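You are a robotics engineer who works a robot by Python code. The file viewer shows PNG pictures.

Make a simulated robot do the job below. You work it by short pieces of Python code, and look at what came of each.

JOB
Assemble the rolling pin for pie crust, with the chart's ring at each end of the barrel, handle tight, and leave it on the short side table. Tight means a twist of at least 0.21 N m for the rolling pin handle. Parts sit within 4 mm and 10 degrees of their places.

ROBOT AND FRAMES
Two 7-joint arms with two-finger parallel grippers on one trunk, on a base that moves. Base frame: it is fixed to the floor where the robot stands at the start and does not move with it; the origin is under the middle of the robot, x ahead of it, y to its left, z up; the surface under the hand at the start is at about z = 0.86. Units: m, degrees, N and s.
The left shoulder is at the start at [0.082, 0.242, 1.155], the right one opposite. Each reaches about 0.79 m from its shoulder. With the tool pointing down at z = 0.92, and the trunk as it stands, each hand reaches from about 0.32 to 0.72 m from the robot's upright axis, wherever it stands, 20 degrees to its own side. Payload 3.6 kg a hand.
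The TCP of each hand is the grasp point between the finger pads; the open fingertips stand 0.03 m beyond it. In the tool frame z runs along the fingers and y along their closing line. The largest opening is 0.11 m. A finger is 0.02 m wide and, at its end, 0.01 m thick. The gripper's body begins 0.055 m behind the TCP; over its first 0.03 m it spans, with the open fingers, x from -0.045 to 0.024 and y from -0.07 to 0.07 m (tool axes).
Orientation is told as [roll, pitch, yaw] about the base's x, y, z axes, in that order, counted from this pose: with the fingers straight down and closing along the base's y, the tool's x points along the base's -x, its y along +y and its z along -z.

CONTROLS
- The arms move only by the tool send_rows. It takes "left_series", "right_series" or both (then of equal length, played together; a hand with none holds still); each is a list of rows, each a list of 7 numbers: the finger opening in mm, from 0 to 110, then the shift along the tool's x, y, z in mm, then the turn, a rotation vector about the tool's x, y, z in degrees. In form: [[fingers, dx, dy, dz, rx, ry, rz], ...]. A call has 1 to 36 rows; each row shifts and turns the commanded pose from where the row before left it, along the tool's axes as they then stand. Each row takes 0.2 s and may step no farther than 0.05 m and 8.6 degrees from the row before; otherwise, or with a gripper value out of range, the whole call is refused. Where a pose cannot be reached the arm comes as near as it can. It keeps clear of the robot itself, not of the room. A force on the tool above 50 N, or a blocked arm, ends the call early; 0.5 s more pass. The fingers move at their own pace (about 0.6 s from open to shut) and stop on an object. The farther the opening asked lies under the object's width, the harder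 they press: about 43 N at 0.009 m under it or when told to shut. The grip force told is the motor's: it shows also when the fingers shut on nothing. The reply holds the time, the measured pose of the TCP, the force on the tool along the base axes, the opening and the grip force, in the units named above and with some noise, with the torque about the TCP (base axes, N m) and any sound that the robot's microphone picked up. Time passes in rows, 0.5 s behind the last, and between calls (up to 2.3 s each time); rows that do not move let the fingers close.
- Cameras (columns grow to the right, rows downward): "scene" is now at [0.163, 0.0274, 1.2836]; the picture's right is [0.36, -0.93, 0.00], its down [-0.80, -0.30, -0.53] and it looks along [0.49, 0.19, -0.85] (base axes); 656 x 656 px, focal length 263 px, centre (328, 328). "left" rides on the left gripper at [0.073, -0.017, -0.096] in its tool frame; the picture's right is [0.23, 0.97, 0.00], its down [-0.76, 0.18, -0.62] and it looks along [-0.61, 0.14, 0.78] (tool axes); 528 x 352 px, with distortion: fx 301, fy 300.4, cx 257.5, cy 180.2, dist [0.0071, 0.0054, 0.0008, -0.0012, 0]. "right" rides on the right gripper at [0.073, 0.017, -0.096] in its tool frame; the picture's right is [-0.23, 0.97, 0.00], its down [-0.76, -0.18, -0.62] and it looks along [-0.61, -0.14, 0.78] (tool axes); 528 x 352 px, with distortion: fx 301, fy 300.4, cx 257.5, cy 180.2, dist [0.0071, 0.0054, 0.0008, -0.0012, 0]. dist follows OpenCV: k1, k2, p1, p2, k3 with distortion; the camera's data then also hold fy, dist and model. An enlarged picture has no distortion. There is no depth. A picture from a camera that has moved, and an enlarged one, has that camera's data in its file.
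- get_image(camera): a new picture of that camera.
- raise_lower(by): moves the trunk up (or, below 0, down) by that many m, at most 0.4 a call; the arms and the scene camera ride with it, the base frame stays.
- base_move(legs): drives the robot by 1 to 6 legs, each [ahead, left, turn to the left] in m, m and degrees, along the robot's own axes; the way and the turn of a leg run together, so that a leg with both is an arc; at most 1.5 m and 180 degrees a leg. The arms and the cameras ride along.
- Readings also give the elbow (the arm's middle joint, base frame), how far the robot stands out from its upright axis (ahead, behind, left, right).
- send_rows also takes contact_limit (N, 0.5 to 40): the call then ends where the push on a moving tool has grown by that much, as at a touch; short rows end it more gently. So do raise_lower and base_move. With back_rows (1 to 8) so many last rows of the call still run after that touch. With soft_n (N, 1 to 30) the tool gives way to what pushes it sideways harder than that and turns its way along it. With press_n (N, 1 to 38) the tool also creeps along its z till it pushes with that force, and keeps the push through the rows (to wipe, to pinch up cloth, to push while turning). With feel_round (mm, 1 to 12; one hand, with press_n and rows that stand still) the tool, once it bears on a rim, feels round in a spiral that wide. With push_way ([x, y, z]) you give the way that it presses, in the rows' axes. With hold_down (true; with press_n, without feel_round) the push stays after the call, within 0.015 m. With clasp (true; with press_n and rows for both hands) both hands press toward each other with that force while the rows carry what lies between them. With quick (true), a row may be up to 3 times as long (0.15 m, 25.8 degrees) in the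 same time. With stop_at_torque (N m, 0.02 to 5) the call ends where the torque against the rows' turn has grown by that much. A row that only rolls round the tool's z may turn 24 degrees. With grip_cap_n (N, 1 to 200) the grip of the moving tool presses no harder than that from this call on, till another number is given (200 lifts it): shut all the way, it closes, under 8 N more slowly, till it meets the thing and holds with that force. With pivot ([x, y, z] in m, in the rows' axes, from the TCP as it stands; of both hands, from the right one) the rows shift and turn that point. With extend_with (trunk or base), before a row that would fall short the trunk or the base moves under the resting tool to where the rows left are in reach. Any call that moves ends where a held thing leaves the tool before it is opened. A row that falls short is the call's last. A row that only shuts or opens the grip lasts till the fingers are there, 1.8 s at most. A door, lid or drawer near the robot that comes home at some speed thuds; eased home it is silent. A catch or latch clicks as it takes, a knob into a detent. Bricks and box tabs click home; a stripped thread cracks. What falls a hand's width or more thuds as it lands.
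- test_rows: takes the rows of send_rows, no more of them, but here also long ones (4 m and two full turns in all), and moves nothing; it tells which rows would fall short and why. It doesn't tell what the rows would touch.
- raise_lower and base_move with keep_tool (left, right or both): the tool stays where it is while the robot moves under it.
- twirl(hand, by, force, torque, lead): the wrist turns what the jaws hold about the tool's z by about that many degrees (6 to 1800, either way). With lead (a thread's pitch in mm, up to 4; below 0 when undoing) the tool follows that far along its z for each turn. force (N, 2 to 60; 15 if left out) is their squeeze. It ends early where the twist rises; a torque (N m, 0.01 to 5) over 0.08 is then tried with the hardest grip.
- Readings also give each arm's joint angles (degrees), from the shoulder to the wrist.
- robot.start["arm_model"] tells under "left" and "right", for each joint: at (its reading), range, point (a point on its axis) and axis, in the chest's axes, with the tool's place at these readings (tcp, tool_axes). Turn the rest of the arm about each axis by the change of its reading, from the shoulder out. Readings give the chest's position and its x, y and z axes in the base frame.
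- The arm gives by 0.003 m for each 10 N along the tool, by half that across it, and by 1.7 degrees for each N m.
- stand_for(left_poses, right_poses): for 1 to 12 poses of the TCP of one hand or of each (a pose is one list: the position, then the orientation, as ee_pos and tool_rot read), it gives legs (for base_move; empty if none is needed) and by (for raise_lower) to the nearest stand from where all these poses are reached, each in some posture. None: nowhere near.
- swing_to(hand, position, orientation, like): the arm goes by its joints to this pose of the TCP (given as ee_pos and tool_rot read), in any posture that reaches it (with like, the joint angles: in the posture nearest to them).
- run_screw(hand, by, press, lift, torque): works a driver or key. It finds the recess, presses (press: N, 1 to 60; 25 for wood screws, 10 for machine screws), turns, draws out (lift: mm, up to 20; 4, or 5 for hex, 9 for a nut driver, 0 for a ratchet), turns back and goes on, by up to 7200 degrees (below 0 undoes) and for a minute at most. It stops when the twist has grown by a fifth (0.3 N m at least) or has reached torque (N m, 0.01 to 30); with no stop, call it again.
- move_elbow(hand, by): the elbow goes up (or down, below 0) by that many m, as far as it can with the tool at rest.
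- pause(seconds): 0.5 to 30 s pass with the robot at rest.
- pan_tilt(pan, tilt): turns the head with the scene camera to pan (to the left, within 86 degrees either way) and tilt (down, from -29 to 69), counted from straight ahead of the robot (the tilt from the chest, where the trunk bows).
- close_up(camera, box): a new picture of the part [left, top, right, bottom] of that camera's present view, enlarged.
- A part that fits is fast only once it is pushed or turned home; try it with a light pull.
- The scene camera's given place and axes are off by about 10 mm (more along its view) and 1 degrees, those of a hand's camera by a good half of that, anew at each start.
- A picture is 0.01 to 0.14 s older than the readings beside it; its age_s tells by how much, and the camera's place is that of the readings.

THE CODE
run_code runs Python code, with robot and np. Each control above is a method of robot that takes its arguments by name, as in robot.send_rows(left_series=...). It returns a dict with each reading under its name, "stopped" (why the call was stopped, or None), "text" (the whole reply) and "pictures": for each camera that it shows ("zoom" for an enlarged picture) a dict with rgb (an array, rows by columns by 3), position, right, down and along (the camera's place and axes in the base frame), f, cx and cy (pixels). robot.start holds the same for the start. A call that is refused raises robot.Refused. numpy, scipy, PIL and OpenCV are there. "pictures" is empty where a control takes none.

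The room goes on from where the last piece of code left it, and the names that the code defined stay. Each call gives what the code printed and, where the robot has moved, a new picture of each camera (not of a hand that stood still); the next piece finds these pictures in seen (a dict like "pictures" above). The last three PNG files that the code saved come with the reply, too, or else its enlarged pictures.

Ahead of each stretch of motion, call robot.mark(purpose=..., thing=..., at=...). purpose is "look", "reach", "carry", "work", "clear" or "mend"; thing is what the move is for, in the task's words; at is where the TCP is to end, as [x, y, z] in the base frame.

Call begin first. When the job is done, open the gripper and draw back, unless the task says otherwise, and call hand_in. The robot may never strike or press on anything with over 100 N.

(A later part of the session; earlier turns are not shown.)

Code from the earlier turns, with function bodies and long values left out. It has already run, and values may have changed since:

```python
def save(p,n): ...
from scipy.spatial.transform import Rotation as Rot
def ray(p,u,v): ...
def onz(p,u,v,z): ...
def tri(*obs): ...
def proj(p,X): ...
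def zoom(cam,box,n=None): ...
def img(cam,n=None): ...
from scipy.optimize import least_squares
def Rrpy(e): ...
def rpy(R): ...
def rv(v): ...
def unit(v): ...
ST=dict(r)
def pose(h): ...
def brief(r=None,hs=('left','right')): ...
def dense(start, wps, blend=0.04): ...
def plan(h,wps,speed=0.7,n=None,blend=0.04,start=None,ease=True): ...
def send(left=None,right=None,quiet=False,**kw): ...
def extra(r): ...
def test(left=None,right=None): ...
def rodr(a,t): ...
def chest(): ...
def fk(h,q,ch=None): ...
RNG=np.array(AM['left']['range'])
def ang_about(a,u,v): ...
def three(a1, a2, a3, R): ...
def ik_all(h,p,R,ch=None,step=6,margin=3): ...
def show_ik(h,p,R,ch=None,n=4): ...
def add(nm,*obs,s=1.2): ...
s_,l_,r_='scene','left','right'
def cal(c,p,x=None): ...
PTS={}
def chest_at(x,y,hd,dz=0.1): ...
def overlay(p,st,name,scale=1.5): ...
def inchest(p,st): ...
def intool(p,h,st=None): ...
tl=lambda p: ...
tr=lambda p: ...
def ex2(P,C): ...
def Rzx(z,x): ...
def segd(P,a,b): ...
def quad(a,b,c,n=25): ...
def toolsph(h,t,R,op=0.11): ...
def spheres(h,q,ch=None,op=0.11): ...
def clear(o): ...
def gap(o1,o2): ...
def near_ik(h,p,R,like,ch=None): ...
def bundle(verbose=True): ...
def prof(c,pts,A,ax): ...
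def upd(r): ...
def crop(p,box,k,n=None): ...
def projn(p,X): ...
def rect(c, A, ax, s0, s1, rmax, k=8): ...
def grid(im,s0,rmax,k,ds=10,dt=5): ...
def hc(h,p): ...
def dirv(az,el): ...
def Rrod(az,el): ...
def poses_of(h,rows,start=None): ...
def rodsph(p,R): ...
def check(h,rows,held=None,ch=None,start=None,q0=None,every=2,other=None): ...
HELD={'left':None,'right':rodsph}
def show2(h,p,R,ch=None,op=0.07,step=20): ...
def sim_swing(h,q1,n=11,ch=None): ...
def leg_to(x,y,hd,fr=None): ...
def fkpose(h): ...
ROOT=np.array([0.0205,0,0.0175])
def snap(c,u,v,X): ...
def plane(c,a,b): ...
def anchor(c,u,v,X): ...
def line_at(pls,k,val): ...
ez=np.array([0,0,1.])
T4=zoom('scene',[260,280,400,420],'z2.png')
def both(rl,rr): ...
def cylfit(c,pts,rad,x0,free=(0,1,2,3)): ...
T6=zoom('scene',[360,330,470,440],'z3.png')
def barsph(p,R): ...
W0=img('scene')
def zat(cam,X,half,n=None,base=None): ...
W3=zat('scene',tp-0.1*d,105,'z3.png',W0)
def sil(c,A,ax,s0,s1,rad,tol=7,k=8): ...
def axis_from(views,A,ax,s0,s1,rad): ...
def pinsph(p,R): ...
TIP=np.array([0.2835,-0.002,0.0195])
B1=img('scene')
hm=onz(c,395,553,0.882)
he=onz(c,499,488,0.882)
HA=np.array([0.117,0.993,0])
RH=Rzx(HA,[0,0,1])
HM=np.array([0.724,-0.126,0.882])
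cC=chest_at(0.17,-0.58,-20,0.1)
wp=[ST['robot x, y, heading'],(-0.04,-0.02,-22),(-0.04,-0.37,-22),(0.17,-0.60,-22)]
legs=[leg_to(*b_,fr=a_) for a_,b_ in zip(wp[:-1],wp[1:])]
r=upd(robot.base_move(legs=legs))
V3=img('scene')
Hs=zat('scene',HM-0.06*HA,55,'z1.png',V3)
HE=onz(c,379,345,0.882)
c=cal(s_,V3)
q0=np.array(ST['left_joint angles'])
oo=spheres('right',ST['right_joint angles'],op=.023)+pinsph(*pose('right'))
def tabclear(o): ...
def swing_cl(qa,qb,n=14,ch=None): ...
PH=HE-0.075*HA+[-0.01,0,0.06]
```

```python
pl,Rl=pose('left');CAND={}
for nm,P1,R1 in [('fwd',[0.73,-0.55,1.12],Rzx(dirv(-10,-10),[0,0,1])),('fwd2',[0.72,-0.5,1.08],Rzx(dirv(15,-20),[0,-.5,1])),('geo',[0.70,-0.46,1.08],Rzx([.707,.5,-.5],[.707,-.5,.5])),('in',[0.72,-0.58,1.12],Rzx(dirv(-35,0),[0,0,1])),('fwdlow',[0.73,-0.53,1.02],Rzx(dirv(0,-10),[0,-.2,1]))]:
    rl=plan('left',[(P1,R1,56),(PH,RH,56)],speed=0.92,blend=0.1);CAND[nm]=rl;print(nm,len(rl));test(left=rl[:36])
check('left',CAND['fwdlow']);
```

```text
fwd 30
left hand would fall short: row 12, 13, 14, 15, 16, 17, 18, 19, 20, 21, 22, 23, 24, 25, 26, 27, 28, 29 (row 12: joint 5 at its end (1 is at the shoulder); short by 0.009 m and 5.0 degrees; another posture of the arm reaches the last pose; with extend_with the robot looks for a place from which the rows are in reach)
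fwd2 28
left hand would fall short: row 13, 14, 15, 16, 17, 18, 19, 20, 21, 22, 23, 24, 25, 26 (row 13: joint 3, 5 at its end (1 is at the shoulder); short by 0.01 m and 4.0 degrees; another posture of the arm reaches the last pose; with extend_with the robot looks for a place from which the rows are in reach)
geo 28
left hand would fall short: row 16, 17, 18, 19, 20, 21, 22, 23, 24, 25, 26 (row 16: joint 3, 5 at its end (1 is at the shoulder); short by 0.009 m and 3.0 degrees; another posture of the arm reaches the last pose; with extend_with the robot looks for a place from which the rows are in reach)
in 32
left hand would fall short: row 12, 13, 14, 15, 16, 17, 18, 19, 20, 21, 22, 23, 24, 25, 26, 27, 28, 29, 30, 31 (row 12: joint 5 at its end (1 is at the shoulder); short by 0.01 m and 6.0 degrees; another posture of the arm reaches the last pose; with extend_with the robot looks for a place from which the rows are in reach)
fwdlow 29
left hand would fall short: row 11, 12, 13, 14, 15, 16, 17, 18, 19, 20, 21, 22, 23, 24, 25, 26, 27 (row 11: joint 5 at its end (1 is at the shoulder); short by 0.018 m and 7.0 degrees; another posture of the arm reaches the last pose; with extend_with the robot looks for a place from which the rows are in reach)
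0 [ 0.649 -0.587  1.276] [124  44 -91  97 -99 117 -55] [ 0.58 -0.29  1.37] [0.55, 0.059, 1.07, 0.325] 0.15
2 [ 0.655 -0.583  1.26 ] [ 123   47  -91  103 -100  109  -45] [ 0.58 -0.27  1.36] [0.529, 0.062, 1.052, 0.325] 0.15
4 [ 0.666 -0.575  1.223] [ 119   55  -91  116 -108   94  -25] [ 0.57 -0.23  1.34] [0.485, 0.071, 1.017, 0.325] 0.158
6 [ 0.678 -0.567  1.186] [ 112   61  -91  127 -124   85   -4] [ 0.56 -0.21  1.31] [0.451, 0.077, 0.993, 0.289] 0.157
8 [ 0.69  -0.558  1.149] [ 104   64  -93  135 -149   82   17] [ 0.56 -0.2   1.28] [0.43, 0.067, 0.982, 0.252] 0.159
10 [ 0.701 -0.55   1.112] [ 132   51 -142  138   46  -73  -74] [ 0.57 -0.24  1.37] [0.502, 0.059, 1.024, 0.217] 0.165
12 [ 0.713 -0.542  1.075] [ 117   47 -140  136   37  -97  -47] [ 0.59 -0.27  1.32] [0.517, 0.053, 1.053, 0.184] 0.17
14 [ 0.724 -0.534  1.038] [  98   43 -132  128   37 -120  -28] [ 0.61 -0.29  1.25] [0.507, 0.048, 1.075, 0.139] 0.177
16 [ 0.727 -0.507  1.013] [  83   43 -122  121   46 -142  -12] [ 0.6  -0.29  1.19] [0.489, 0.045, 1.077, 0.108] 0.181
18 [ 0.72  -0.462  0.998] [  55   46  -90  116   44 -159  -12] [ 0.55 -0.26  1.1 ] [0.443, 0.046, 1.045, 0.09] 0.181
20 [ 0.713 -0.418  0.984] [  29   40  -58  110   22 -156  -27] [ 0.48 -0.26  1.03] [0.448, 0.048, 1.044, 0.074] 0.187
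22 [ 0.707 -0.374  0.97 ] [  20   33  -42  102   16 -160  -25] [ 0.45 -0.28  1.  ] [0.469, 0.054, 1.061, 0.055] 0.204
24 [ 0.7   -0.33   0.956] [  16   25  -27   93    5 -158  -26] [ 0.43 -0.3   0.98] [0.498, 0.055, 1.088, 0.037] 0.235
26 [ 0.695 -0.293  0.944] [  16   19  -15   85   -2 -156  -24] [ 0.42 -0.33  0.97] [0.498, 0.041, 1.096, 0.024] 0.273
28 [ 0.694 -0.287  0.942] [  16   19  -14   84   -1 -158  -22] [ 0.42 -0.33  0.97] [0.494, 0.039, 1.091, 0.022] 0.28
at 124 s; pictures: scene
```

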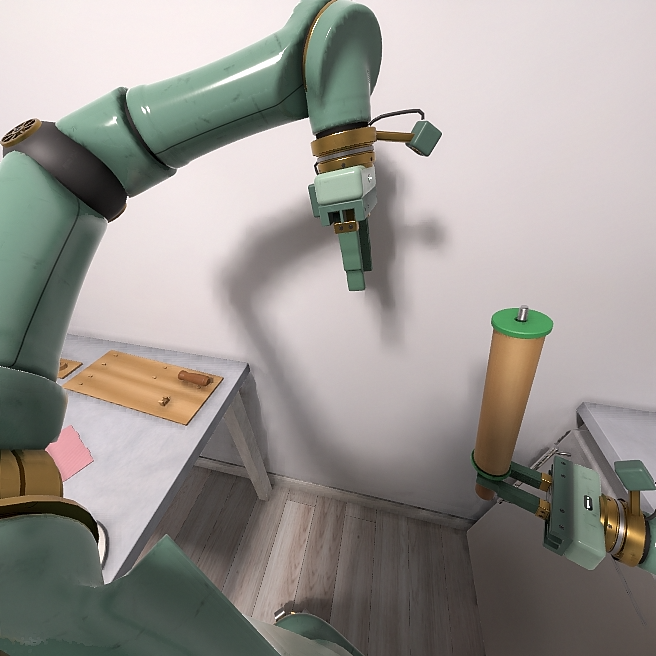

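```python
from scipy.optimize import minimize
def fastcl(o,OO):
    P=np.array([x[0] for x in o]);rad=np.array([x[1] for x in o]);dy=np.maximum(0,(-0.243-0.036*P[:,0])-P[:,1]);dz=np.maximum(0,P[:,2]-0.86)
    return np.array([(0.826+0.035*P[:,1]-P[:,0]-rad).min(),(np.hypot(dy,dz)-rad).min(),(np.linalg.norm(P[:,None]-OO[0][None],axis=2)-rad[:,None]-OO[1][None]).min()])
def jpath(qa,qb,D,n): s=np.linspace(0,1,n)[:,None];return qa+s*(qb-qa)+4*s*(1-s)*D[:7]+np.sin(2*np.pi*s)*D[7:]
def optpath(qa,qb,oo,need=(0.04,0.02,0.08)):
    OO=(np.array([x[0] for x in oo]),np.array([x[1] for x in oo]))
    def f(D):
        Q=jpath(qa,qb,D,15);F=[fk('left',q) for q in Q];o=[]
        for a_,b_ in zip(F[:-1],F[1:]): o+=list((b_[0]-a_[0])/0.05)+list(Rot.from_matrix(a_[1].T@b_[1]).as_rotvec(degrees=True)/8.6)
        o+=list(np.diff(Q,axis=0).ravel()/7)
        for q in Q[1:-1]: o+=list(np.maximum(0,need-fastcl(spheres('left',q,op=.056),OO))/0.005)+[max(0,45-q[5])/3]+list(np.maximum(0,RNG[:,0]+8-q)+np.maximum(0,q-RNG[:,1]+8))
        return np.array(o)
    D=least_squares(f,np.zeros(14),x_scale=10,diff_step=None,max_nfev=20).x;Q=jpath(qa,qb,D,31)
    print('clear',np.min([fastcl(spheres('left',q,op=.056),OO) for q in Q],0));return Q
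qH=near_ik('left',PH,RH,[16,-2,11,84,48,115,48]);Q=optpath(q0,qH,oo)
for q in Q[::3]: t,R,pts,_=fk('left',q);print(np.round(q).astype(int),np.round(t,2),np.round(R[:,2],2))
rl=plan('left',[fk('left',q)[:2]+(56,) for q in Q[1:-1]]+[(PH,RH,56)],speed=0.92,blend=0.02);print(len(rl));test(left=rl[:36]);check('left',rl,every=3);
```

```text
clear [0.0379 0.07   0.0979]
[124  43 -91  97 -98 117 -55] [ 0.65 -0.59  1.28] [-0.09 -0.2  -0.98]
[111  41 -77  98 -86 123 -48] [ 0.57 -0.61  1.28] [-0.48 -0.22 -0.85]
[ 98  38 -64  99 -73 127 -41] [ 0.52 -0.6   1.3 ] [-0.79 -0.15 -0.6 ]
[ 85  33 -50 100 -61 131 -32] [ 0.49 -0.58  1.33] [-0.97  0.01 -0.26]
[ 70  26 -38 101 -48 133 -22] [ 0.5  -0.54  1.35] [-0.97  0.23  0.09]
[ 56  19 -26 102 -34 134 -11] [ 0.53 -0.49  1.35] [-0.81  0.47  0.36]
[ 43  11 -15 102 -20 134   1] [ 0.59 -0.44  1.3 ] [-0.56  0.66  0.5 ]
[ 32   5  -6 101  -5 132  13] [ 0.63 -0.39  1.23] [-0.32  0.81  0.5 ]
[ 24   1   2  97  11 128  24] [ 0.66 -0.35  1.14] [-0.12  0.91  0.4 ]
[ 18  -1   7  91  29 122  36] [ 0.68 -0.31  1.04] [0.02 0.97 0.23]
[ 16  -2  11  84  48 115  48] [ 0.69 -0.29  0.94] [ 0.12  0.99 -0.  ]
29
every row is in reach
0 [ 0.646 -0.588  1.277] [124  43 -91  97 -97 117 -55] [ 0.58 -0.29  1.37] [0.551, 0.061, 1.072, 0.325] 0.148
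3 [ 0.578 -0.606  1.28 ] [118  42 -87  98 -80 117 -50] [ 0.59 -0.3   1.36] [0.557, 0.082, 1.082, 0.325] 0.117
6 [ 0.521 -0.603  1.304] [112  41 -83  99 -62 119 -47] [ 0.6  -0.3   1.33] [0.556, 0.078, 1.09, 0.325] 0.11
9 [ 0.491 -0.58   1.333] [107  41 -82 100 -47 126 -51] [ 0.61 -0.31  1.31] [0.549, 0.072, 1.093, 0.325] 0.099
12 [ 0.495 -0.541  1.354] [ 98  41 -78 101 -40 140 -57] [ 0.61 -0.31  1.27] [0.534, 0.066, 1.094, 0.325] 0.099
15 [ 0.533 -0.491  1.348] [ 78  39 -62 102 -43 159 -61] [ 0.61 -0.31  1.19] [0.511, 0.059, 1.099, 0.276] 0.115
18 [ 0.592 -0.431  1.296] [ 48  26 -31 102 -30 158 -33] [ 0.55 -0.35  1.06] [0.528, 0.054, 1.133, 0.146] 0.15
21 [ 0.647 -0.369  1.192] [ 30  18 -17  99 -11 159 -14] [ 0.48 -0.36  1.  ] [0.546, 0.055, 1.145, 0.08] 0.203
24 [ 0.681 -0.318  1.068] [ 20  15 -11  93  13 158   3] [ 0.44 -0.35  0.97] [0.52, 0.04, 1.126, 0.055] 0.245
27 [ 0.694 -0.289  0.948] [ 16  19 -15  84  40 160  19] [ 0.43 -0.33  0.97] [0.495, 0.039, 1.093, 0.025] 0.278
28 [ 0.694 -0.287  0.942] [ 16  19 -14  84  43 158  22] [ 0.42 -0.33  0.97] [0.494, 0.039, 1.091, 0.022] 0.28
at 124 s; pictures: scene
```

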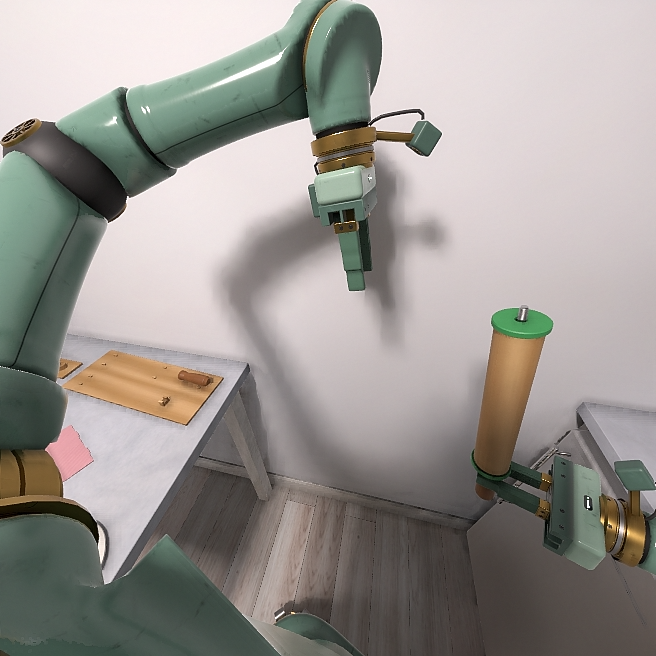

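```python
robot.mark(purpose='reach',thing='loose handle',at=[0.713,-0.213,0.883])
r=send(left=rl);brief(r,['right'])
L12=img('left');L12a=zoom('left',[160,60,400,221],'z1.png');Hs2=zat('scene',HE-0.04*HA+[0,0,0.02],65,'z2.png');ST12=dict(ST)
```

```text
t 130.0 stopped: None base [0.1745, -0.5901, -21.7] chest [0.204, -0.6029, 1.257]
  left [0.6926, -0.2881, 0.9407] [82.0, 89.8, -14.5] F [-0.7, -0.1, -0.6] T [-0.03, 0.01, 0.02] open 0.0565 0.2 
     q [15.2, 15.3, -9.8, 83.9, 45.7, 148.4, 28.4] elb [0.413, -0.3434, 0.9615]
  >> left joints allow a turn about the tool's z of: [150.0, -150.0]
t 130.0 stopped: None base [0.1745, -0.5901, -21.7] chest [0.204, -0.6029, 1.257]
  right [0.5317, -0.8275, 0.9993] [-0.3, 77.8, -116.5] F [0.0, -1.1, -3.2] T [-0.15, 0.07, 0.01] open 0.0229 43.3 
     q [55.7, 53.5, -79.3, 104.4, -37.0, 37.3, -108.2] elb [0.202, -1.1126, 1.1244]
at 130 s; pictures: scene, left, z1.png, z2.png
```

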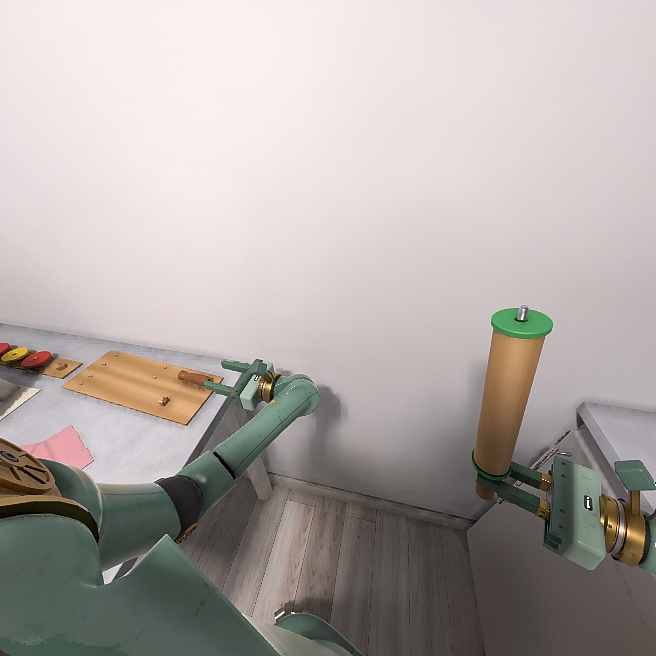

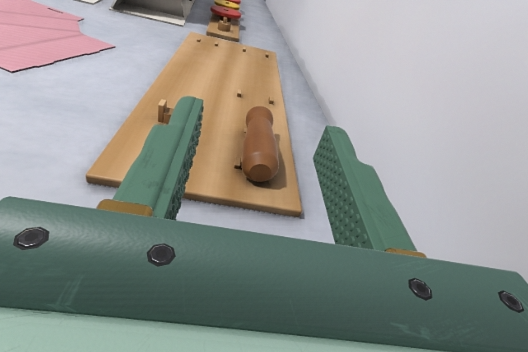

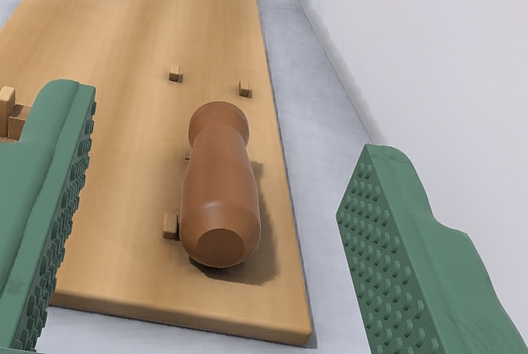

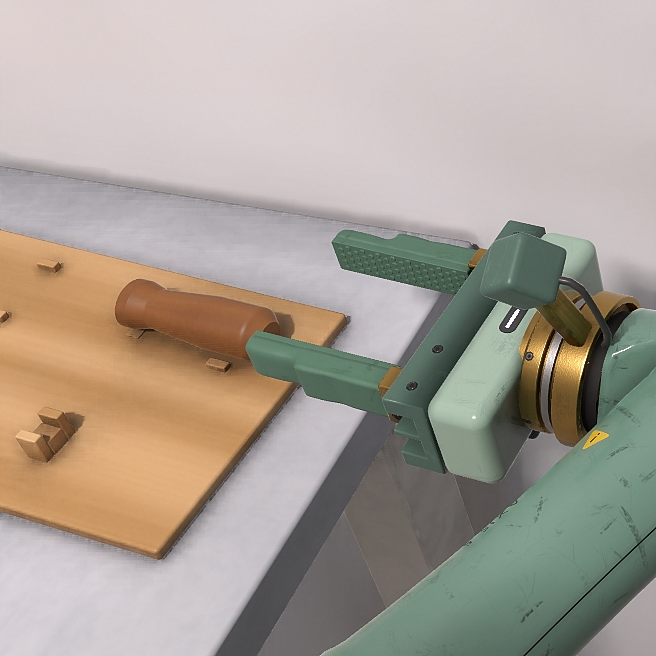

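```python
pl,Rl=pose('left');ch_=hc(l_,L12a)
cs2=intool(cal(s_,Hs2),'left');print(proj(cs2,[0.01,0.0285,0.03]),proj(cs2,[-0.01,0.0285,0.03]),proj(cs2,PTS['Sm2']),proj(cs2,PTS['Sm1']))
an=anchor(cs2,332,240,[0.01,0.0285,0.03]);off=an['position']-cs2['position'];print(off)
cs1=intool(cal(s_,Hs),'left');cs1['position']=cs1['position']+off
E,er=tri((ch_,220,248),(cs1,379,345));print('end',E,er,pl+Rl@E)
print('bFR',tri((ch_,311,338),(cs1,469,319)),'bNR',tri((hc(l_,L12),85,177),(cs1,249,602)))
def onx(c,u,v,x): o,d_=ray(c,u,v);return o+d_*(x-o[0])/d_[0]
print('collar',onx(ch_,219,127,E[0]),onx(cs1,212,304,E[0]))
print(prof(ch_,[(179,222),(261,230),(188,128),(249,130)],E,ez))
print('edge',onx(an,476,247,E[0]-0.024),onx(an,210,656,E[0]-0.024),'chock',onx(ch_,178,233,E[0]-0.0095),onx(ch_,164,232,E[0]-0.0095),onx(ch_,167,212,E[0]-0.0095))
```

```text
[334.376  239.5633] [344.8513 267.6841] [414.5115 383.8099] [440.0908 347.195 ]
[-0.0001  0.0007 -0.0008]
end [-0.0592  0.0131  0.0772] [0.0007, 0.0007] [ 0.7145 -0.213   0.8815]
bFR (array([-0.0754,  0.0478,  0.0594]), [0.0004, 0.0004]) bNR (array([-0.0757, -0.1007,  0.0598]), [0.0011, 0.0011])
collar [-0.0592  0.0141  0.1652] [-0.0592  0.0117  0.1643]
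[[14.1, 13.5], [8.4, -14.5], [84.8, 12.4], [81.5, -13.7]]
edge [-0.0832  0.1185  0.0226] [-0.0832 -0.1333  0.0099] chock [-0.0687  0.0007  0.0955] [-0.0687 -0.0044  0.0945] [-0.0687 -0.004   0.1073]
at 130 s; pictures: none, as the robot has not moved
```

```python
P1=pl+Rl@[-0.0560,0.0135,0.036];P2=pl+Rl@[-0.0560,0.0135,0.050]
rl=plan('left',[(P1,Rl,48),(P2,Rl,46)],speed=0.4,blend=0.02);r2=[[46,0,0,5,0,0,0]]*5;test(left=rl+r2)
r=send(left=rl,quiet=True)
if np.linalg.norm(r['left_wrist_force'])<3: r=send(left=r2,contact_limit=3)
else: brief(r)
L13=zoom('left',[165,50,365,184],'z1.png');Hs3=zat('scene',HE,55,'z2.png')
```

```text
every row is in reach
t 133.4 stopped: None base [0.1745, -0.5901, -21.7] chest [0.2041, -0.6029, 1.2566]
  left [0.7182, -0.214, 0.8868] [66.2, 89.8, -30.6] F [0.6, 0.9, 0.4] T [0.02, -0.03, 0.03] open 0.0463 0.1 
     q [17.7, 24.5, -14.1, 67.5, 70.6, 136.0, 53.7] elb [0.4411, -0.3053, 0.9839]
  >> left joints allow a turn about the tool's z of: [300.0, -130.0]
at 133 s; pictures: scene, left, z1.png, z2.png
```

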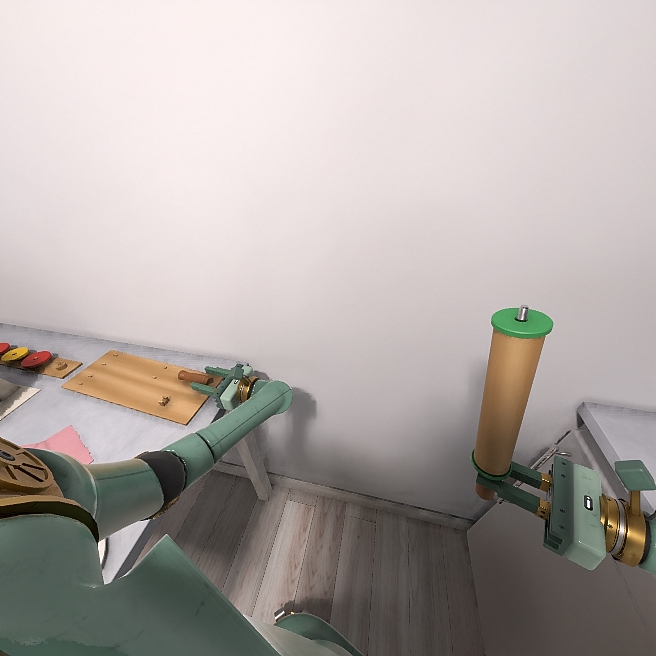

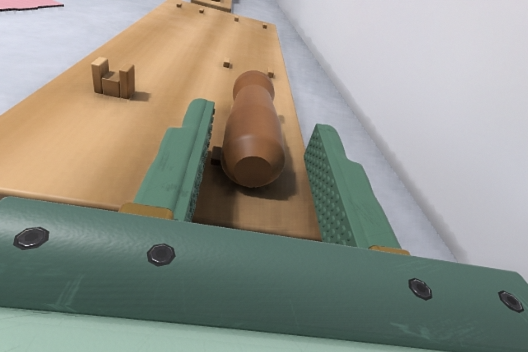

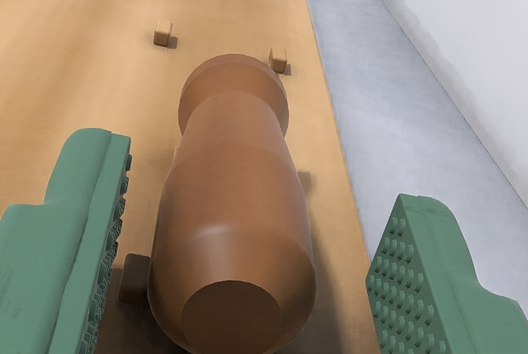

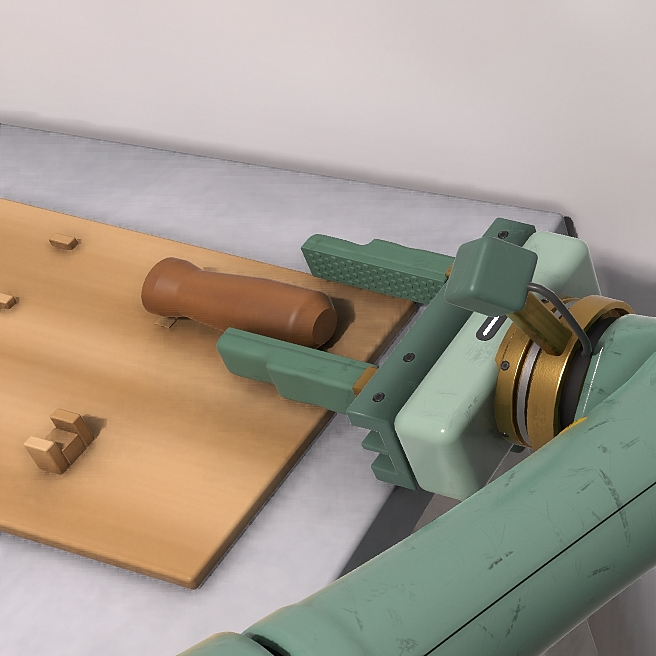

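```python
ch_=hc(l_,L13);an=anchor(intool(cal(s_,Hs3),'left'),301,246,[0.01,0.0235,0.03])
E,er=tri((ch_,231,321),(an,324,327));C,er2=tri((ch_,233,99),(an,158,287));print(E,er,C,er2)
sh=[float(np.clip(E[0]*1000+3.0,-3,0)),float(np.clip(E[1]*1000,-4,4))];print(sh)
r=send(left=[[40,sh[0],sh[1],0,0,0,0],[0]*7,[0]*7],grip_cap_n=30)
La=zoom('left',[165,60,365,194])
robot.mark(purpose='carry',thing='loose handle',at=[0.57,-0.72,1.3])
r=send(left=[[0,k_,0,0,0,0,0] for k_ in (2,4,6,8,4)])
Lb=zoom('left',[165,60,365,194]);save(np.hstack([La['rgb'],Lb['rgb']]),'z1.png');Hs4=zat('scene',HE+[0,0.02,0.02],55,'z2.png');ST14=dict(ST)
```

```text
[-0.0048 -0.0036  0.003 ] [0.0006, 0.0006] [-0.0035 -0.005   0.0894] [0.0013, 0.0013]
[-1.7892961306907038, -3.6310746105151424]
t 134.6 stopped: None base [0.1745, -0.5901, -21.7] chest [0.2041, -0.6029, 1.2566]
  left [0.7131, -0.2137, 0.8832] [55.2, 89.8, -41.5] F [-0.8, 0.4, 0.5] T [-0.03, -0.01, 0.01] open 0.0264 26.4 
     q [17.0, 24.4, -13.7, 68.0, 70.1, 136.4, 53.5] elb [0.4361, -0.3028, 0.9791]
  >> left joints allow a turn about the tool's z of: [300.0, -130.0]
t 136.1 stopped: None base [0.1745, -0.5901, -21.7] chest [0.2042, -0.6028, 1.2565]
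  left [0.7152, -0.2138, 0.9076] [55.6, 89.8, -41.2] F [1.2, 0.3, -0.4] T [0.02, -0.01, 0.01] open 0.0264 26.9 
     q [15.6, 24.4, -10.7, 73.8, 67.0, 137.2, 47.6] elb [0.429, -0.2982, 0.9783]
  >> left joints allow a turn about the tool's z of: [250.0, -130.0]
at 136 s; pictures: scene, left, z1.png, z2.png
```

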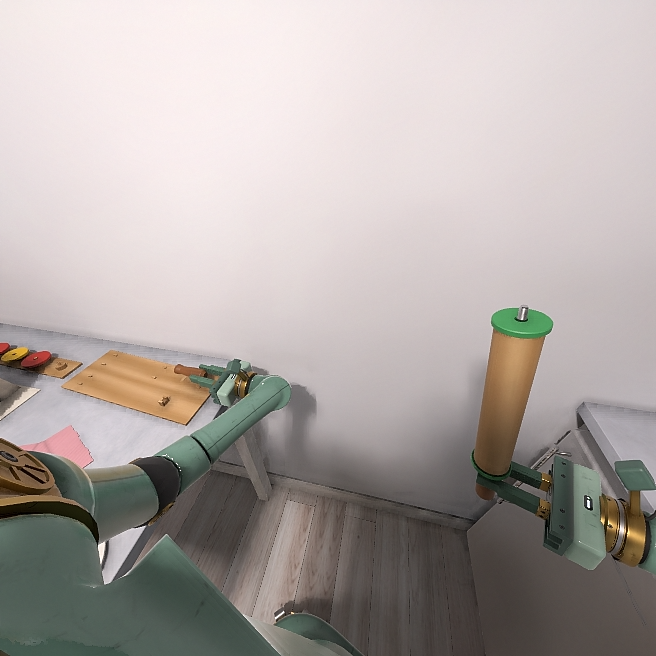

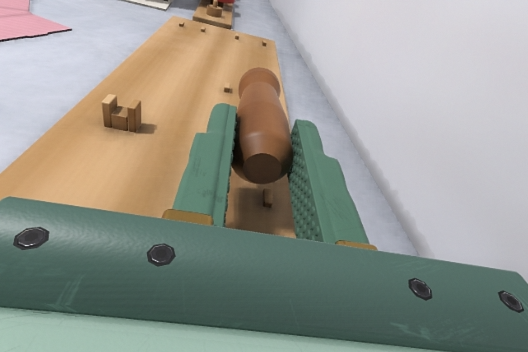

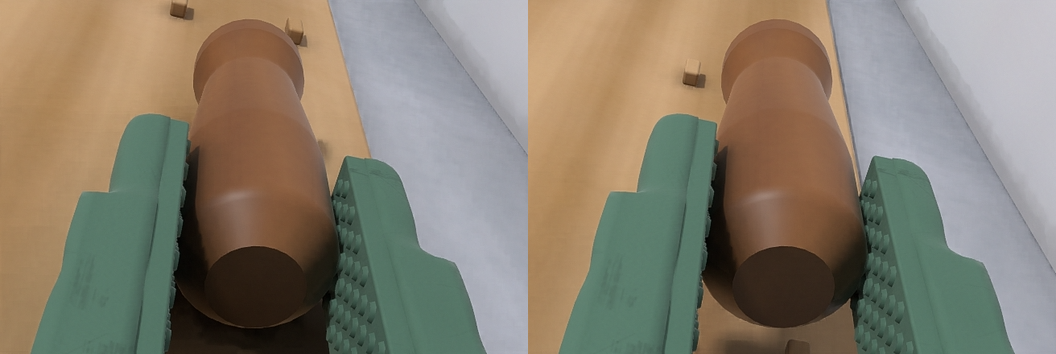

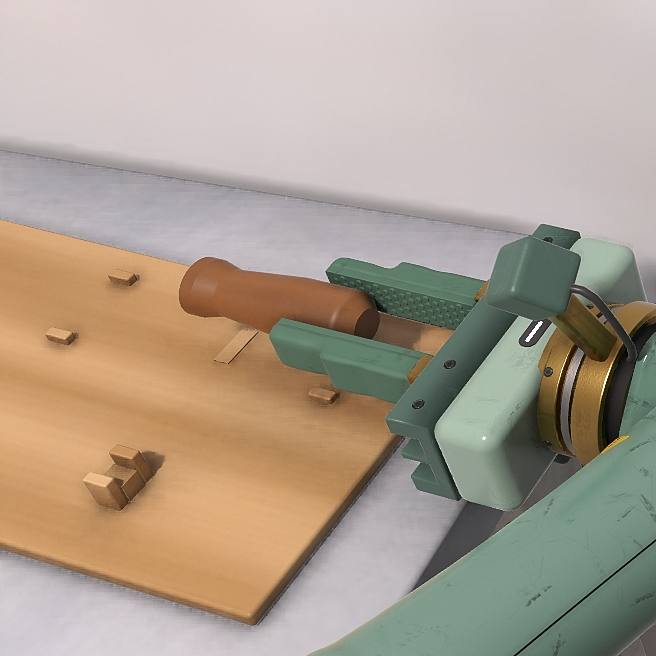

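```python
pr,Rr=pose('right');PR4=np.array([0.515,-0.79,0.90]);RR4=Rrod(63.5,77)
tip4=PR4+RR4@TIP;d4=unit(RR4@(TIP-ROOT));MO=np.array([-0.003,0,0.089])
rr=plan('right',[(PR4,RR4,0)],n=12);HELD['left']=lambda p,R:[(p+R@[-0.003,0,z],0.015) for z in (.02,.04,.06,.078)]
qr=check('right',rr,every=6);oo=spheres('right',qr,op=.023)+pinsph(PR4,RR4)
for az in (40,60,80):
    RS=Rzx(-d4,dirv(az,0));PS=tip4+d4*0.018-RS@MO;show2('left',PS,RS,op=0.027)
```

```text
0 [ 0.531 -0.826  0.996] [  56   53  -81  104  -36   37 -109] [ 0.2  -1.11  1.13] [0.99, 0.212, 1.579, 0.06] 0.343
6 [ 0.522 -0.805  0.94 ] [  50   49  -81  100  -34   35 -117] [ 0.2 -1.1  1.1] [0.959, 0.222, 1.556, 0.003] 0.33
11 [ 0.515 -0.79   0.9  ] [  44   45  -80   95  -35   35 -122] [ 0.2  -1.08  1.07] [0.938, 0.228, 1.54, -0.037] 0.31
[ 0.563 -0.691  1.275] [-0.1  -0.21 -0.97] [ 0.76  0.61 -0.21]
     [ 103   22  -60  100  158 -137   17] [ 0.62 -0.41  1.31] [0.588, 0.138, 1.155, 0.325]
     [ 118   27  -80  100  155 -113   -3] [ 0.6  -0.38  1.37] [0.588, 0.149, 1.155, 0.325]
     [ 135   27 -101  100  159  -95  -21] [ 0.57 -0.36  1.43] [0.588, 0.149, 1.147, 0.325]
     [ 103   22  -60  100 -125  137   94] [ 0.62 -0.41  1.31] [0.588, 0.138, 1.155, 0.325]
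     [118  27 -80 100 -99 113 103] [ 0.6  -0.38  1.37] [0.588, 0.15, 1.155, 0.325]
     [ 135   27 -101  100  -78   95  102] [ 0.57 -0.36  1.43] [0.588, 0.15, 1.147, 0.325]
     [ 150   21 -121  100  -57   81   95] [ 0.52 -0.37  1.49] [0.588, 0.15, 1.154, 0.325]
     [ 161   12 -138  100  -35   73   82] [ 0.46 -0.4   1.53] [0.588, 0.15, 1.155, 0.325]
[ 0.562 -0.69   1.275] [-0.1  -0.21 -0.97] [ 0.49  0.84 -0.23]
     [ 103   22  -60  100  158 -136   38] [ 0.62 -0.41  1.31] [0.588, 0.138, 1.155, 0.325]
     [ 118   27  -80  100  155 -113   17] [ 0.6  -0.37  1.37] [0.588, 0.152, 1.155, 0.325]
     [ 135   27 -101  100  159  -95    0] [ 0.57 -0.36  1.44] [0.588, 0.152, 1.147, 0.325]
     [ 103   22  -60  100 -125  136  115] [ 0.62 -0.41  1.31] [0.588, 0.138, 1.155, 0.325]
     [118  27 -80 100 -99 113 123] [ 0.6  -0.37  1.37] [0.588, 0.152, 1.155, 0.325]
     [ 135   27 -101  100  -78   95  123] [ 0.57 -0.36  1.44] [0.588, 0.152, 1.147, 0.325]
     [ 150   22 -121  100  -57   81  116] [ 0.52 -0.37  1.49] [0.588, 0.152, 1.154, 0.325]
     [ 162   12 -138  100  -35   73  103] [ 0.46 -0.39  1.53] [0.588, 0.152, 1.155, 0.325]
[ 0.561 -0.69   1.275] [-0.1  -0.21 -0.97] [ 0.16  0.96 -0.22]
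     [ 103   22  -60  101  158 -136   58] [ 0.62 -0.41  1.31] [0.588, 0.138, 1.155, 0.325]
     [ 118   27  -80  101  155 -113   38] [ 0.6  -0.37  1.37] [0.588, 0.145, 1.155, 0.325]
     [ 135   27 -101  101  159  -95   21] [ 0.57 -0.36  1.44] [0.588, 0.145, 1.146, 0.325]
     [ 103   22  -60  101 -125  136  136] [ 0.62 -0.41  1.31] [0.588, 0.138, 1.155, 0.325]
     [118  27 -80 101 -99 113 144] [ 0.6  -0.37  1.37] [0.588, 0.145, 1.155, 0.325]
     [ 135   27 -101  101  -78   95  144] [ 0.57 -0.36  1.44] [0.588, 0.145, 1.146, 0.325]
     [ 150   22 -121  101  -57   81  136] [ 0.52 -0.37  1.49] [0.588, 0.145, 1.153, 0.325]
     [ 162   12 -138  101  -35   73  123] [ 0.46 -0.39  1.53] [0.588, 0.145, 1.155, 0.325]
at 136 s; pictures: none, as the robot has not moved
```

```python
RS=Rzx(-d4,dirv(65,0));PS=tip4+d4*0.018-RS@MO
_sph=spheres
def spheres(h,q,ch=None,op=0.11):
    o=_sph(h,q,ch,op)
    if h=='left' and WITHHELD: o=o+HELD['left'](*fk(h,q,ch)[:2])
    return o
pl,Rl=pose('left');PA=pl+[-0.012,-0.02,0.05];qa=near_ik('left',PA,Rl,ST['left_joint angles']);qb=near_ik('left',PS+0.02*d4,RS,[135,27,-101,100,-78,95,128])
WITHHELD=True;Q=optpath(qa,qb,oo,need=(0.035,0.02,0.05));WITHHELD=False
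for q in Q[::3]: t,R,pts,_=fk('left',q);print(np.round(q).astype(int),np.round(t,2),np.round(R[:,2],2),np.round(t+R[:,2]*0.089,2))
rl=plan('left',[fk('left',q)[:2]+(0,) for q in Q[:-1]]+[(PS+0.02*d4,RS,0),(PS,RS,0)],speed=0.9,blend=0.02);print(len(rl))
rr=plan('right',[(PR4,RR4,0)],n=16);rr+=[[0]*7]*(len(rl)-16)
test(left=rl[:36],right=rr[:36]);print(both(rl,rr));check('left',rl,every=3,other=oo);print(V3['position'],ST['chest position'])
```

```text
clear [0.0318 0.0608 0.0266]
[ 13  20  -4  87  57 138  34] [ 0.7  -0.23  0.96] [ 0.12  0.99 -0.  ] [ 0.71 -0.15  0.96]
[ 14  21 -12  91  39 133  40] [ 0.71 -0.29  1.04] [0.24 0.9  0.37] [ 0.73 -0.21  1.07]
[ 17  23 -21  94  23 129  47] [ 0.7  -0.37  1.12] [0.22 0.7  0.68] [ 0.72 -0.3   1.18]
[ 25  25 -29  96   8 124  54] [ 0.67 -0.44  1.19] [0.03 0.47 0.88] [ 0.67 -0.4   1.27]
[ 37  29 -37  97  -6 118  63] [ 0.62 -0.51  1.26] [-0.3   0.23  0.93] [ 0.6  -0.49  1.34]
[ 52  32 -46  96 -17 112  71] [ 0.58 -0.57  1.3 ] [-0.65  0.01  0.76] [ 0.52 -0.57  1.37]
[ 69  35 -55  96 -29 106  81] [ 0.54 -0.61  1.32] [-0.89 -0.18  0.41] [ 0.46 -0.63  1.36]
[ 87  37 -65  95 -40 102  91] [ 0.52 -0.65  1.32] [-0.95 -0.31 -0.02] [ 0.44 -0.68  1.32]
[104  36 -76  96 -52  99 102] [ 0.52 -0.67  1.31] [-0.82 -0.37 -0.44] [ 0.45 -0.71  1.27]
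[120  32 -88  97 -64  98 113] [ 0.53 -0.69  1.29] [-0.53 -0.33 -0.79] [ 0.48 -0.72  1.22]
[ 137   27 -101   98  -77   98  125] [ 0.56 -0.69  1.29] [-0.1  -0.21 -0.97] [ 0.56 -0.7   1.21]
40
every row is in reach
[0.357 0.336 0.313 0.298 0.282 0.266 0.249 0.234 0.218 0.204 0.19  0.178
 0.163 0.148 0.136 0.127 0.12  0.115 0.111 0.109 0.109 0.108 0.109 0.11
 0.113 0.116 0.12  0.123 0.125 0.117 0.109 0.101 0.091 0.075 0.059 0.043
 0.03  0.026 0.013 0.007]
0 [ 0.714 -0.216  0.913] [ 15  24 -10  75  66 136  47] [ 0.43 -0.3   0.98] [0.392, 0.022, 0.963, -0.007] 0.307
3 [ 0.708 -0.256  0.993] [ 13  20  -7  89  49 135  37] [ 0.41 -0.31  0.97] [0.414, 0.032, 1.005, 0.04] 0.258
6 [ 0.708 -0.314  1.062] [ 14  21 -14  92  34 130  44] [ 0.42 -0.32  0.97] [0.483, 0.038, 1.072, 0.051] 0.22
9 [ 0.694 -0.38   1.13 ] [ 18  23 -22  95  20 127  49] [ 0.44 -0.32  0.98] [0.509, 0.051, 1.101, 0.062] 0.186
12 [ 0.668 -0.444  1.194] [ 25  25 -29  96   7 123  55] [ 0.47 -0.32  0.99] [0.508, 0.069, 1.105, 0.078] 0.156
15 [ 0.633 -0.501  1.248] [ 34  27 -34  97  -4 118  63] [ 0.51 -0.33  1.02] [0.51, 0.068, 1.111, 0.102] 0.127
18 [ 0.595 -0.549  1.288] [ 44  29 -39  96 -15 112  72] [ 0.54 -0.33  1.05] [0.513, 0.05, 1.117, 0.136] 0.111
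21 [ 0.561 -0.59   1.311] [ 56  31 -43  96 -26 108  81] [ 0.58 -0.34  1.09] [0.518, 0.037, 1.123, 0.179] 0.108
24 [ 0.536 -0.624  1.321] [ 68  32 -48  96 -38 105  91] [ 0.6  -0.34  1.15] [0.529, 0.034, 1.127, 0.231] 0.113
27 [ 0.521 -0.653  1.319] [ 80  32 -53  95 -52 104 100] [ 0.62 -0.35  1.2 ] [0.546, 0.045, 1.133, 0.285] 0.123
30 [ 0.518 -0.674  1.309] [ 92  31 -59  96 -66 106 109] [ 0.62 -0.36  1.25] [0.571, 0.071, 1.142, 0.325] 0.118
33 [ 0.528 -0.687  1.295] [104  30 -68  97 -79 109 117] [ 0.62 -0.36  1.31] [0.588, 0.106, 1.149, 0.325] 0.075
36 [ 0.55  -0.689  1.291] [115  28 -75  98 -93 114 123] [ 0.61 -0.37  1.36] [0.588, 0.145, 1.155, 0.325] 0.03
39 [ 0.562 -0.69   1.275] [ 117   27  -79  100 -100  114  128] [ 0.6  -0.38  1.37] [0.588, 0.15, 1.155, 0.325] 0.007
[ 0.3196 -0.5929  1.4154] [0.2042, -0.6028, 1.2565]
at 136 s; pictures: scene
```

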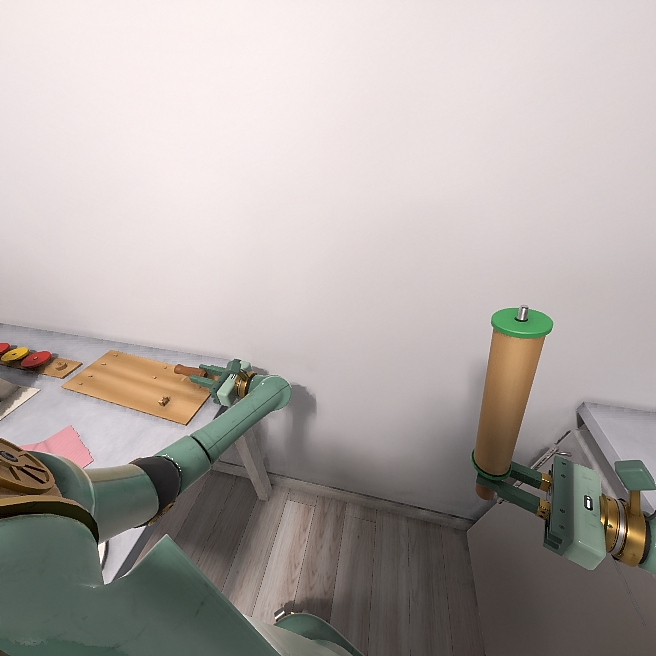

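```python
w_=[fk('left',q)[:2]+(0,) for q in Q[:-3]]+[(PS+0.002*d4,RS,0)]
r36=plan('left',w_,n=36,blend=0.008);A_=np.array(r36);print(np.linalg.norm(A_[:,4:],axis=1).max(),np.linalg.norm(A_[:,1:4],axis=1).max())
robot.mark(purpose='carry',thing='loose handle',at=list(map(float,PS-0.018*d4)))
if np.linalg.norm(A_[:,4:],axis=1).max()<8.59 and 'every' in robot.test_rows(left_series=r36,right_series=rr[:36])['text'] and both(r36,rr[:36]).min()>0.005:
    r=send(left=r36,right=rr[:36])
else:
    r=send(left=rl[:36],right=rr[:36],quiet=True)
    if not r['stopped']: r=send(left=rl[36:],quiet=True)
    brief(r);extra(r)
T9=zat('scene',tip4+0.015*d4,55,'z1.png');Lc=zoom('left',[165,20,365,154],'z2.png')
```

```text
8.52116737018563 35.39659746785655
t 143.7 stopped: None base [0.1745, -0.5901, -21.7] chest [0.204, -0.6029, 1.2572]
  left [0.5631, -0.6904, 1.28] [0.2, -13.5, -114.8] F [-0.1, -0.4, -0.4] T [0.02, -0.01, 0.0] open 0.0264 27.3 
     q [123.0, 27.4, -86.0, 99.8, -92.8, 107.5, 129.0] elb [0.5897, -0.3682, 1.3942]
  right [0.5148, -0.7896, 0.9002] [-0.4, 77.2, -117.0] F [0.5, 0.5, -4.0] T [-0.16, 0.07, -0.02] open 0.0229 43.3 
     q [42.1, 44.8, -77.5, 94.9, -38.1, 35.8, -120.1] elb [0.1986, -1.0751, 1.0644]
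  >> left joints allow a turn about the tool's z of: [300.0, -40.0]
  >> right joints allow a turn about the tool's z of: [360.0, -60.0]
at 144 s; pictures: scene, right, left, z1.png, z2.png
```

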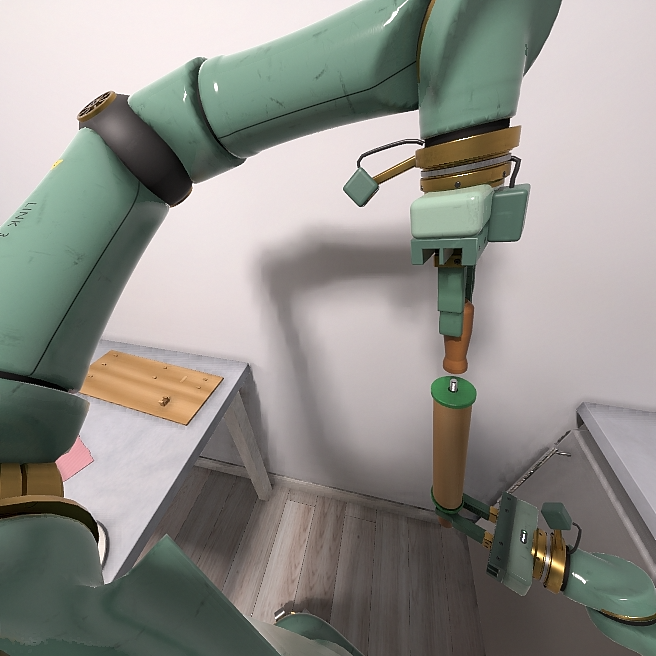

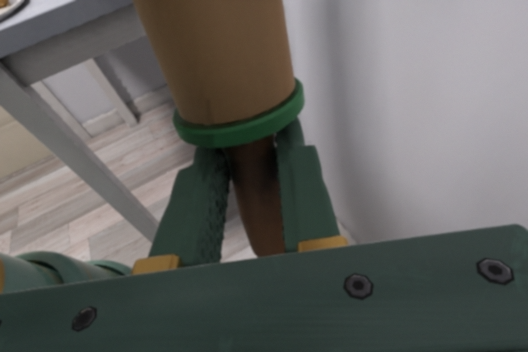

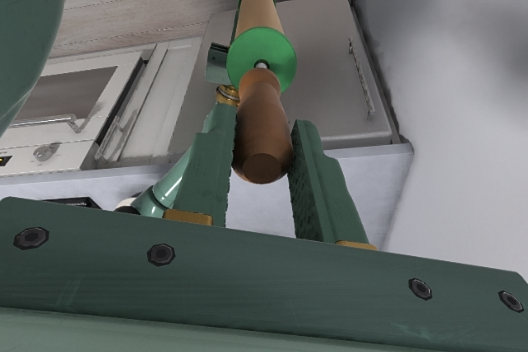

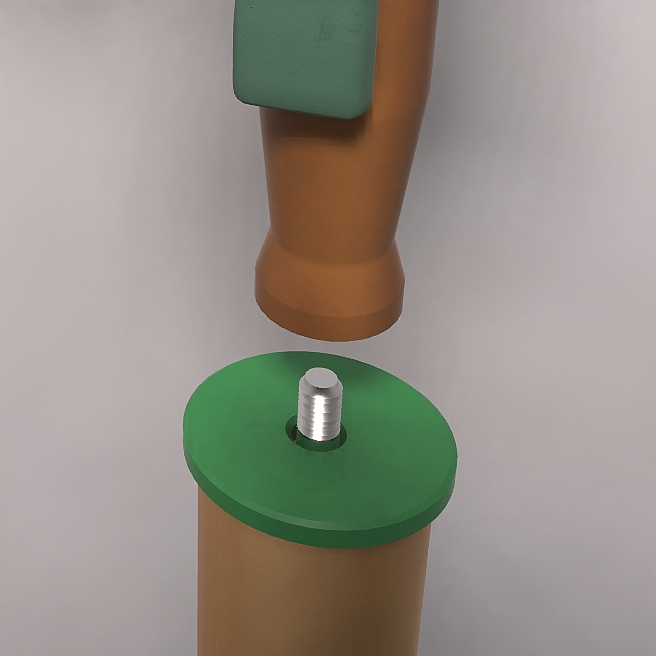

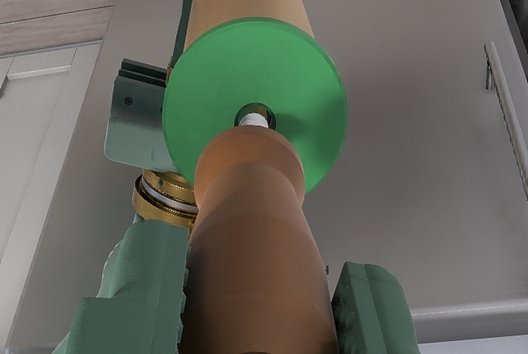

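```python
cs_=intool(cal(s_,T9),'left');Ld=zoom('left',[205,35,317,110]);T9b=zat('scene',tip4-0.05*d4,125)
i1=grid(rect(cs_,MO,ez,-50,50,20)*1.3,-50,20,8);i2=grid(rect(hc(l_,Ld),MO,ez,-30,70,20)*1.3,-30,20,8)
save(np.vstack([i1,i2]),'z1.png');print(unit(np.cross(ez,MO-cs_['position'])),unit(np.cross(ez,MO-hc(l_,Ld)['position'])))
cb=intool(cal(s_,T9b),'left');Lf=zoom('left',[120,0,410,194])
i1=grid(rect(cb,MO,ez,-100,320,35,3)*1.3,-100,35,3,ds=20);i2=grid(rect(hc(l_,Lf),MO,ez,-100,320,35,3)*1.3,-100,35,3,ds=20);save(np.vstack([i1,i2]),'z2.png')
pl,Rl=pose('left');pr,Rr=pose('right');print(Rl.T@(pr+Rr@TIP-pl),Rl.T@unit(Rr@(TIP-ROOT)))
```

```text
[-0.9801  0.1985  0.    ] [-0.2482 -0.9687  0.    ]
[-0.0026 -0.0016  0.1113] [-0.0045  0.0046 -1.    ]
at 144 s; pictures: z1.png, z2.png
```

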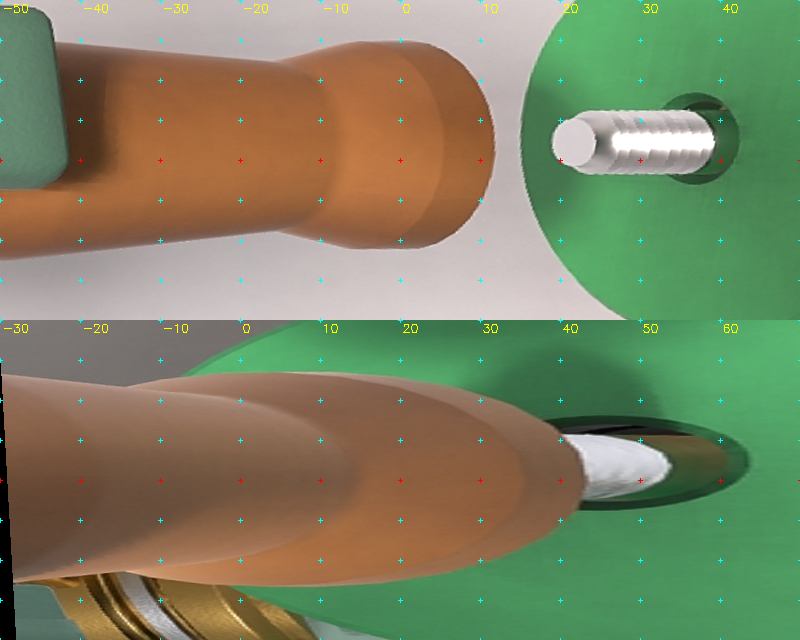

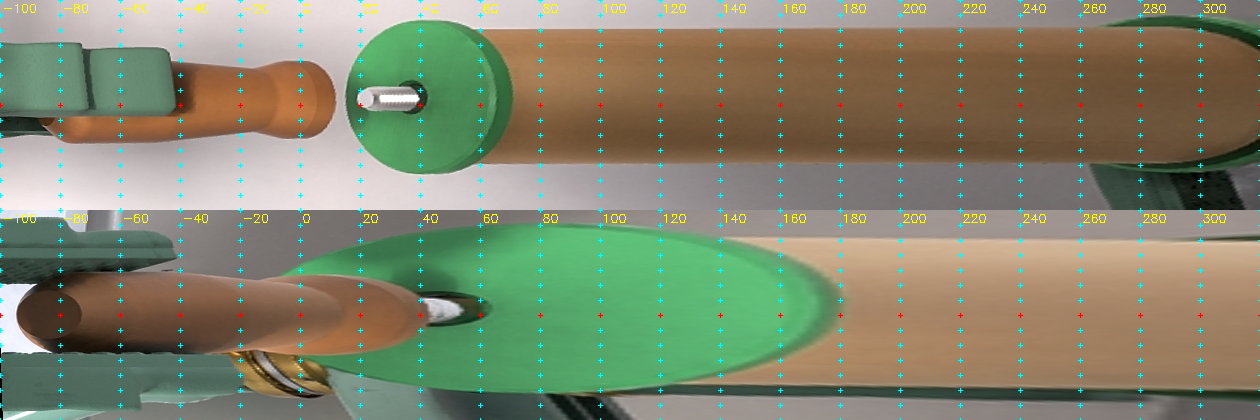

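```python
pl0,Rl0=pose('left')
rows=[[0,0.3,0.7,3,0,0,0],[0,0.3,0.7,4,0,0,0],[0,0,0,4,0,0,0],[0,0,0,4,0,0,0],[0,0,0,3,0,0,0]]+[[0,0,0,1.5,0,0,0]]*9
r=send(left=rows,contact_limit=2.5);brief(r,['right']);print(Rl0.T@(pose('left')[0]-pl0))
def joint_view(n='z1.png'):
    pl,Rl=pose('left');pr,Rr=pose('right');X=pr+Rr@TIP;dd=-unit(Rr@(TIP-ROOT));T=zat('scene',X,55);c=cal(s_,T)
    Ld=zoom('left',[205,35,317,110])
    save(np.vstack([grid(rect(c,X,dd,-50,50,28)*1.3,-50,28,8),grid(rect(hc(l_,Ld),MO,ez,-10,90,28)*1.3,-10,28,8)]),n);return T
T10=joint_view();save(T10,'z2.png')
```

```text
t 147.0 stopped: None base [0.1745, -0.5901, -21.7] chest [0.204, -0.603, 1.2573]
  left [0.5587, -0.6985, 1.2473] [0.0, -13.6, -114.8] F [-0.2, -0.2, 0.4] T [0.0, -0.03, 0.02] open 0.0264 27.1 
     q [119.4, 27.3, -86.6, 103.1, -94.5, 103.4, 132.8] elb [0.5987, -0.3748, 1.3728]
  >> left joints allow a turn about the tool's z of: [300.0, -40.0]
t 147.0 stopped: None base [0.1745, -0.5901, -21.7] chest [0.204, -0.603, 1.2573]
  right [0.5147, -0.7897, 0.9001] [0.0, 77.2, -116.5] F [0.1, -0.3, -3.8] T [-0.18, 0.05, 0.01] open 0.0229 43.5 
     q [42.0, 44.8, -77.4, 94.9, -38.1, 35.8, -120.2] elb [0.1986, -1.0751, 1.0644]
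[-0.0013 -0.0007  0.0339]
at 147 s; pictures: scene, left, z1.png, z2.png
```

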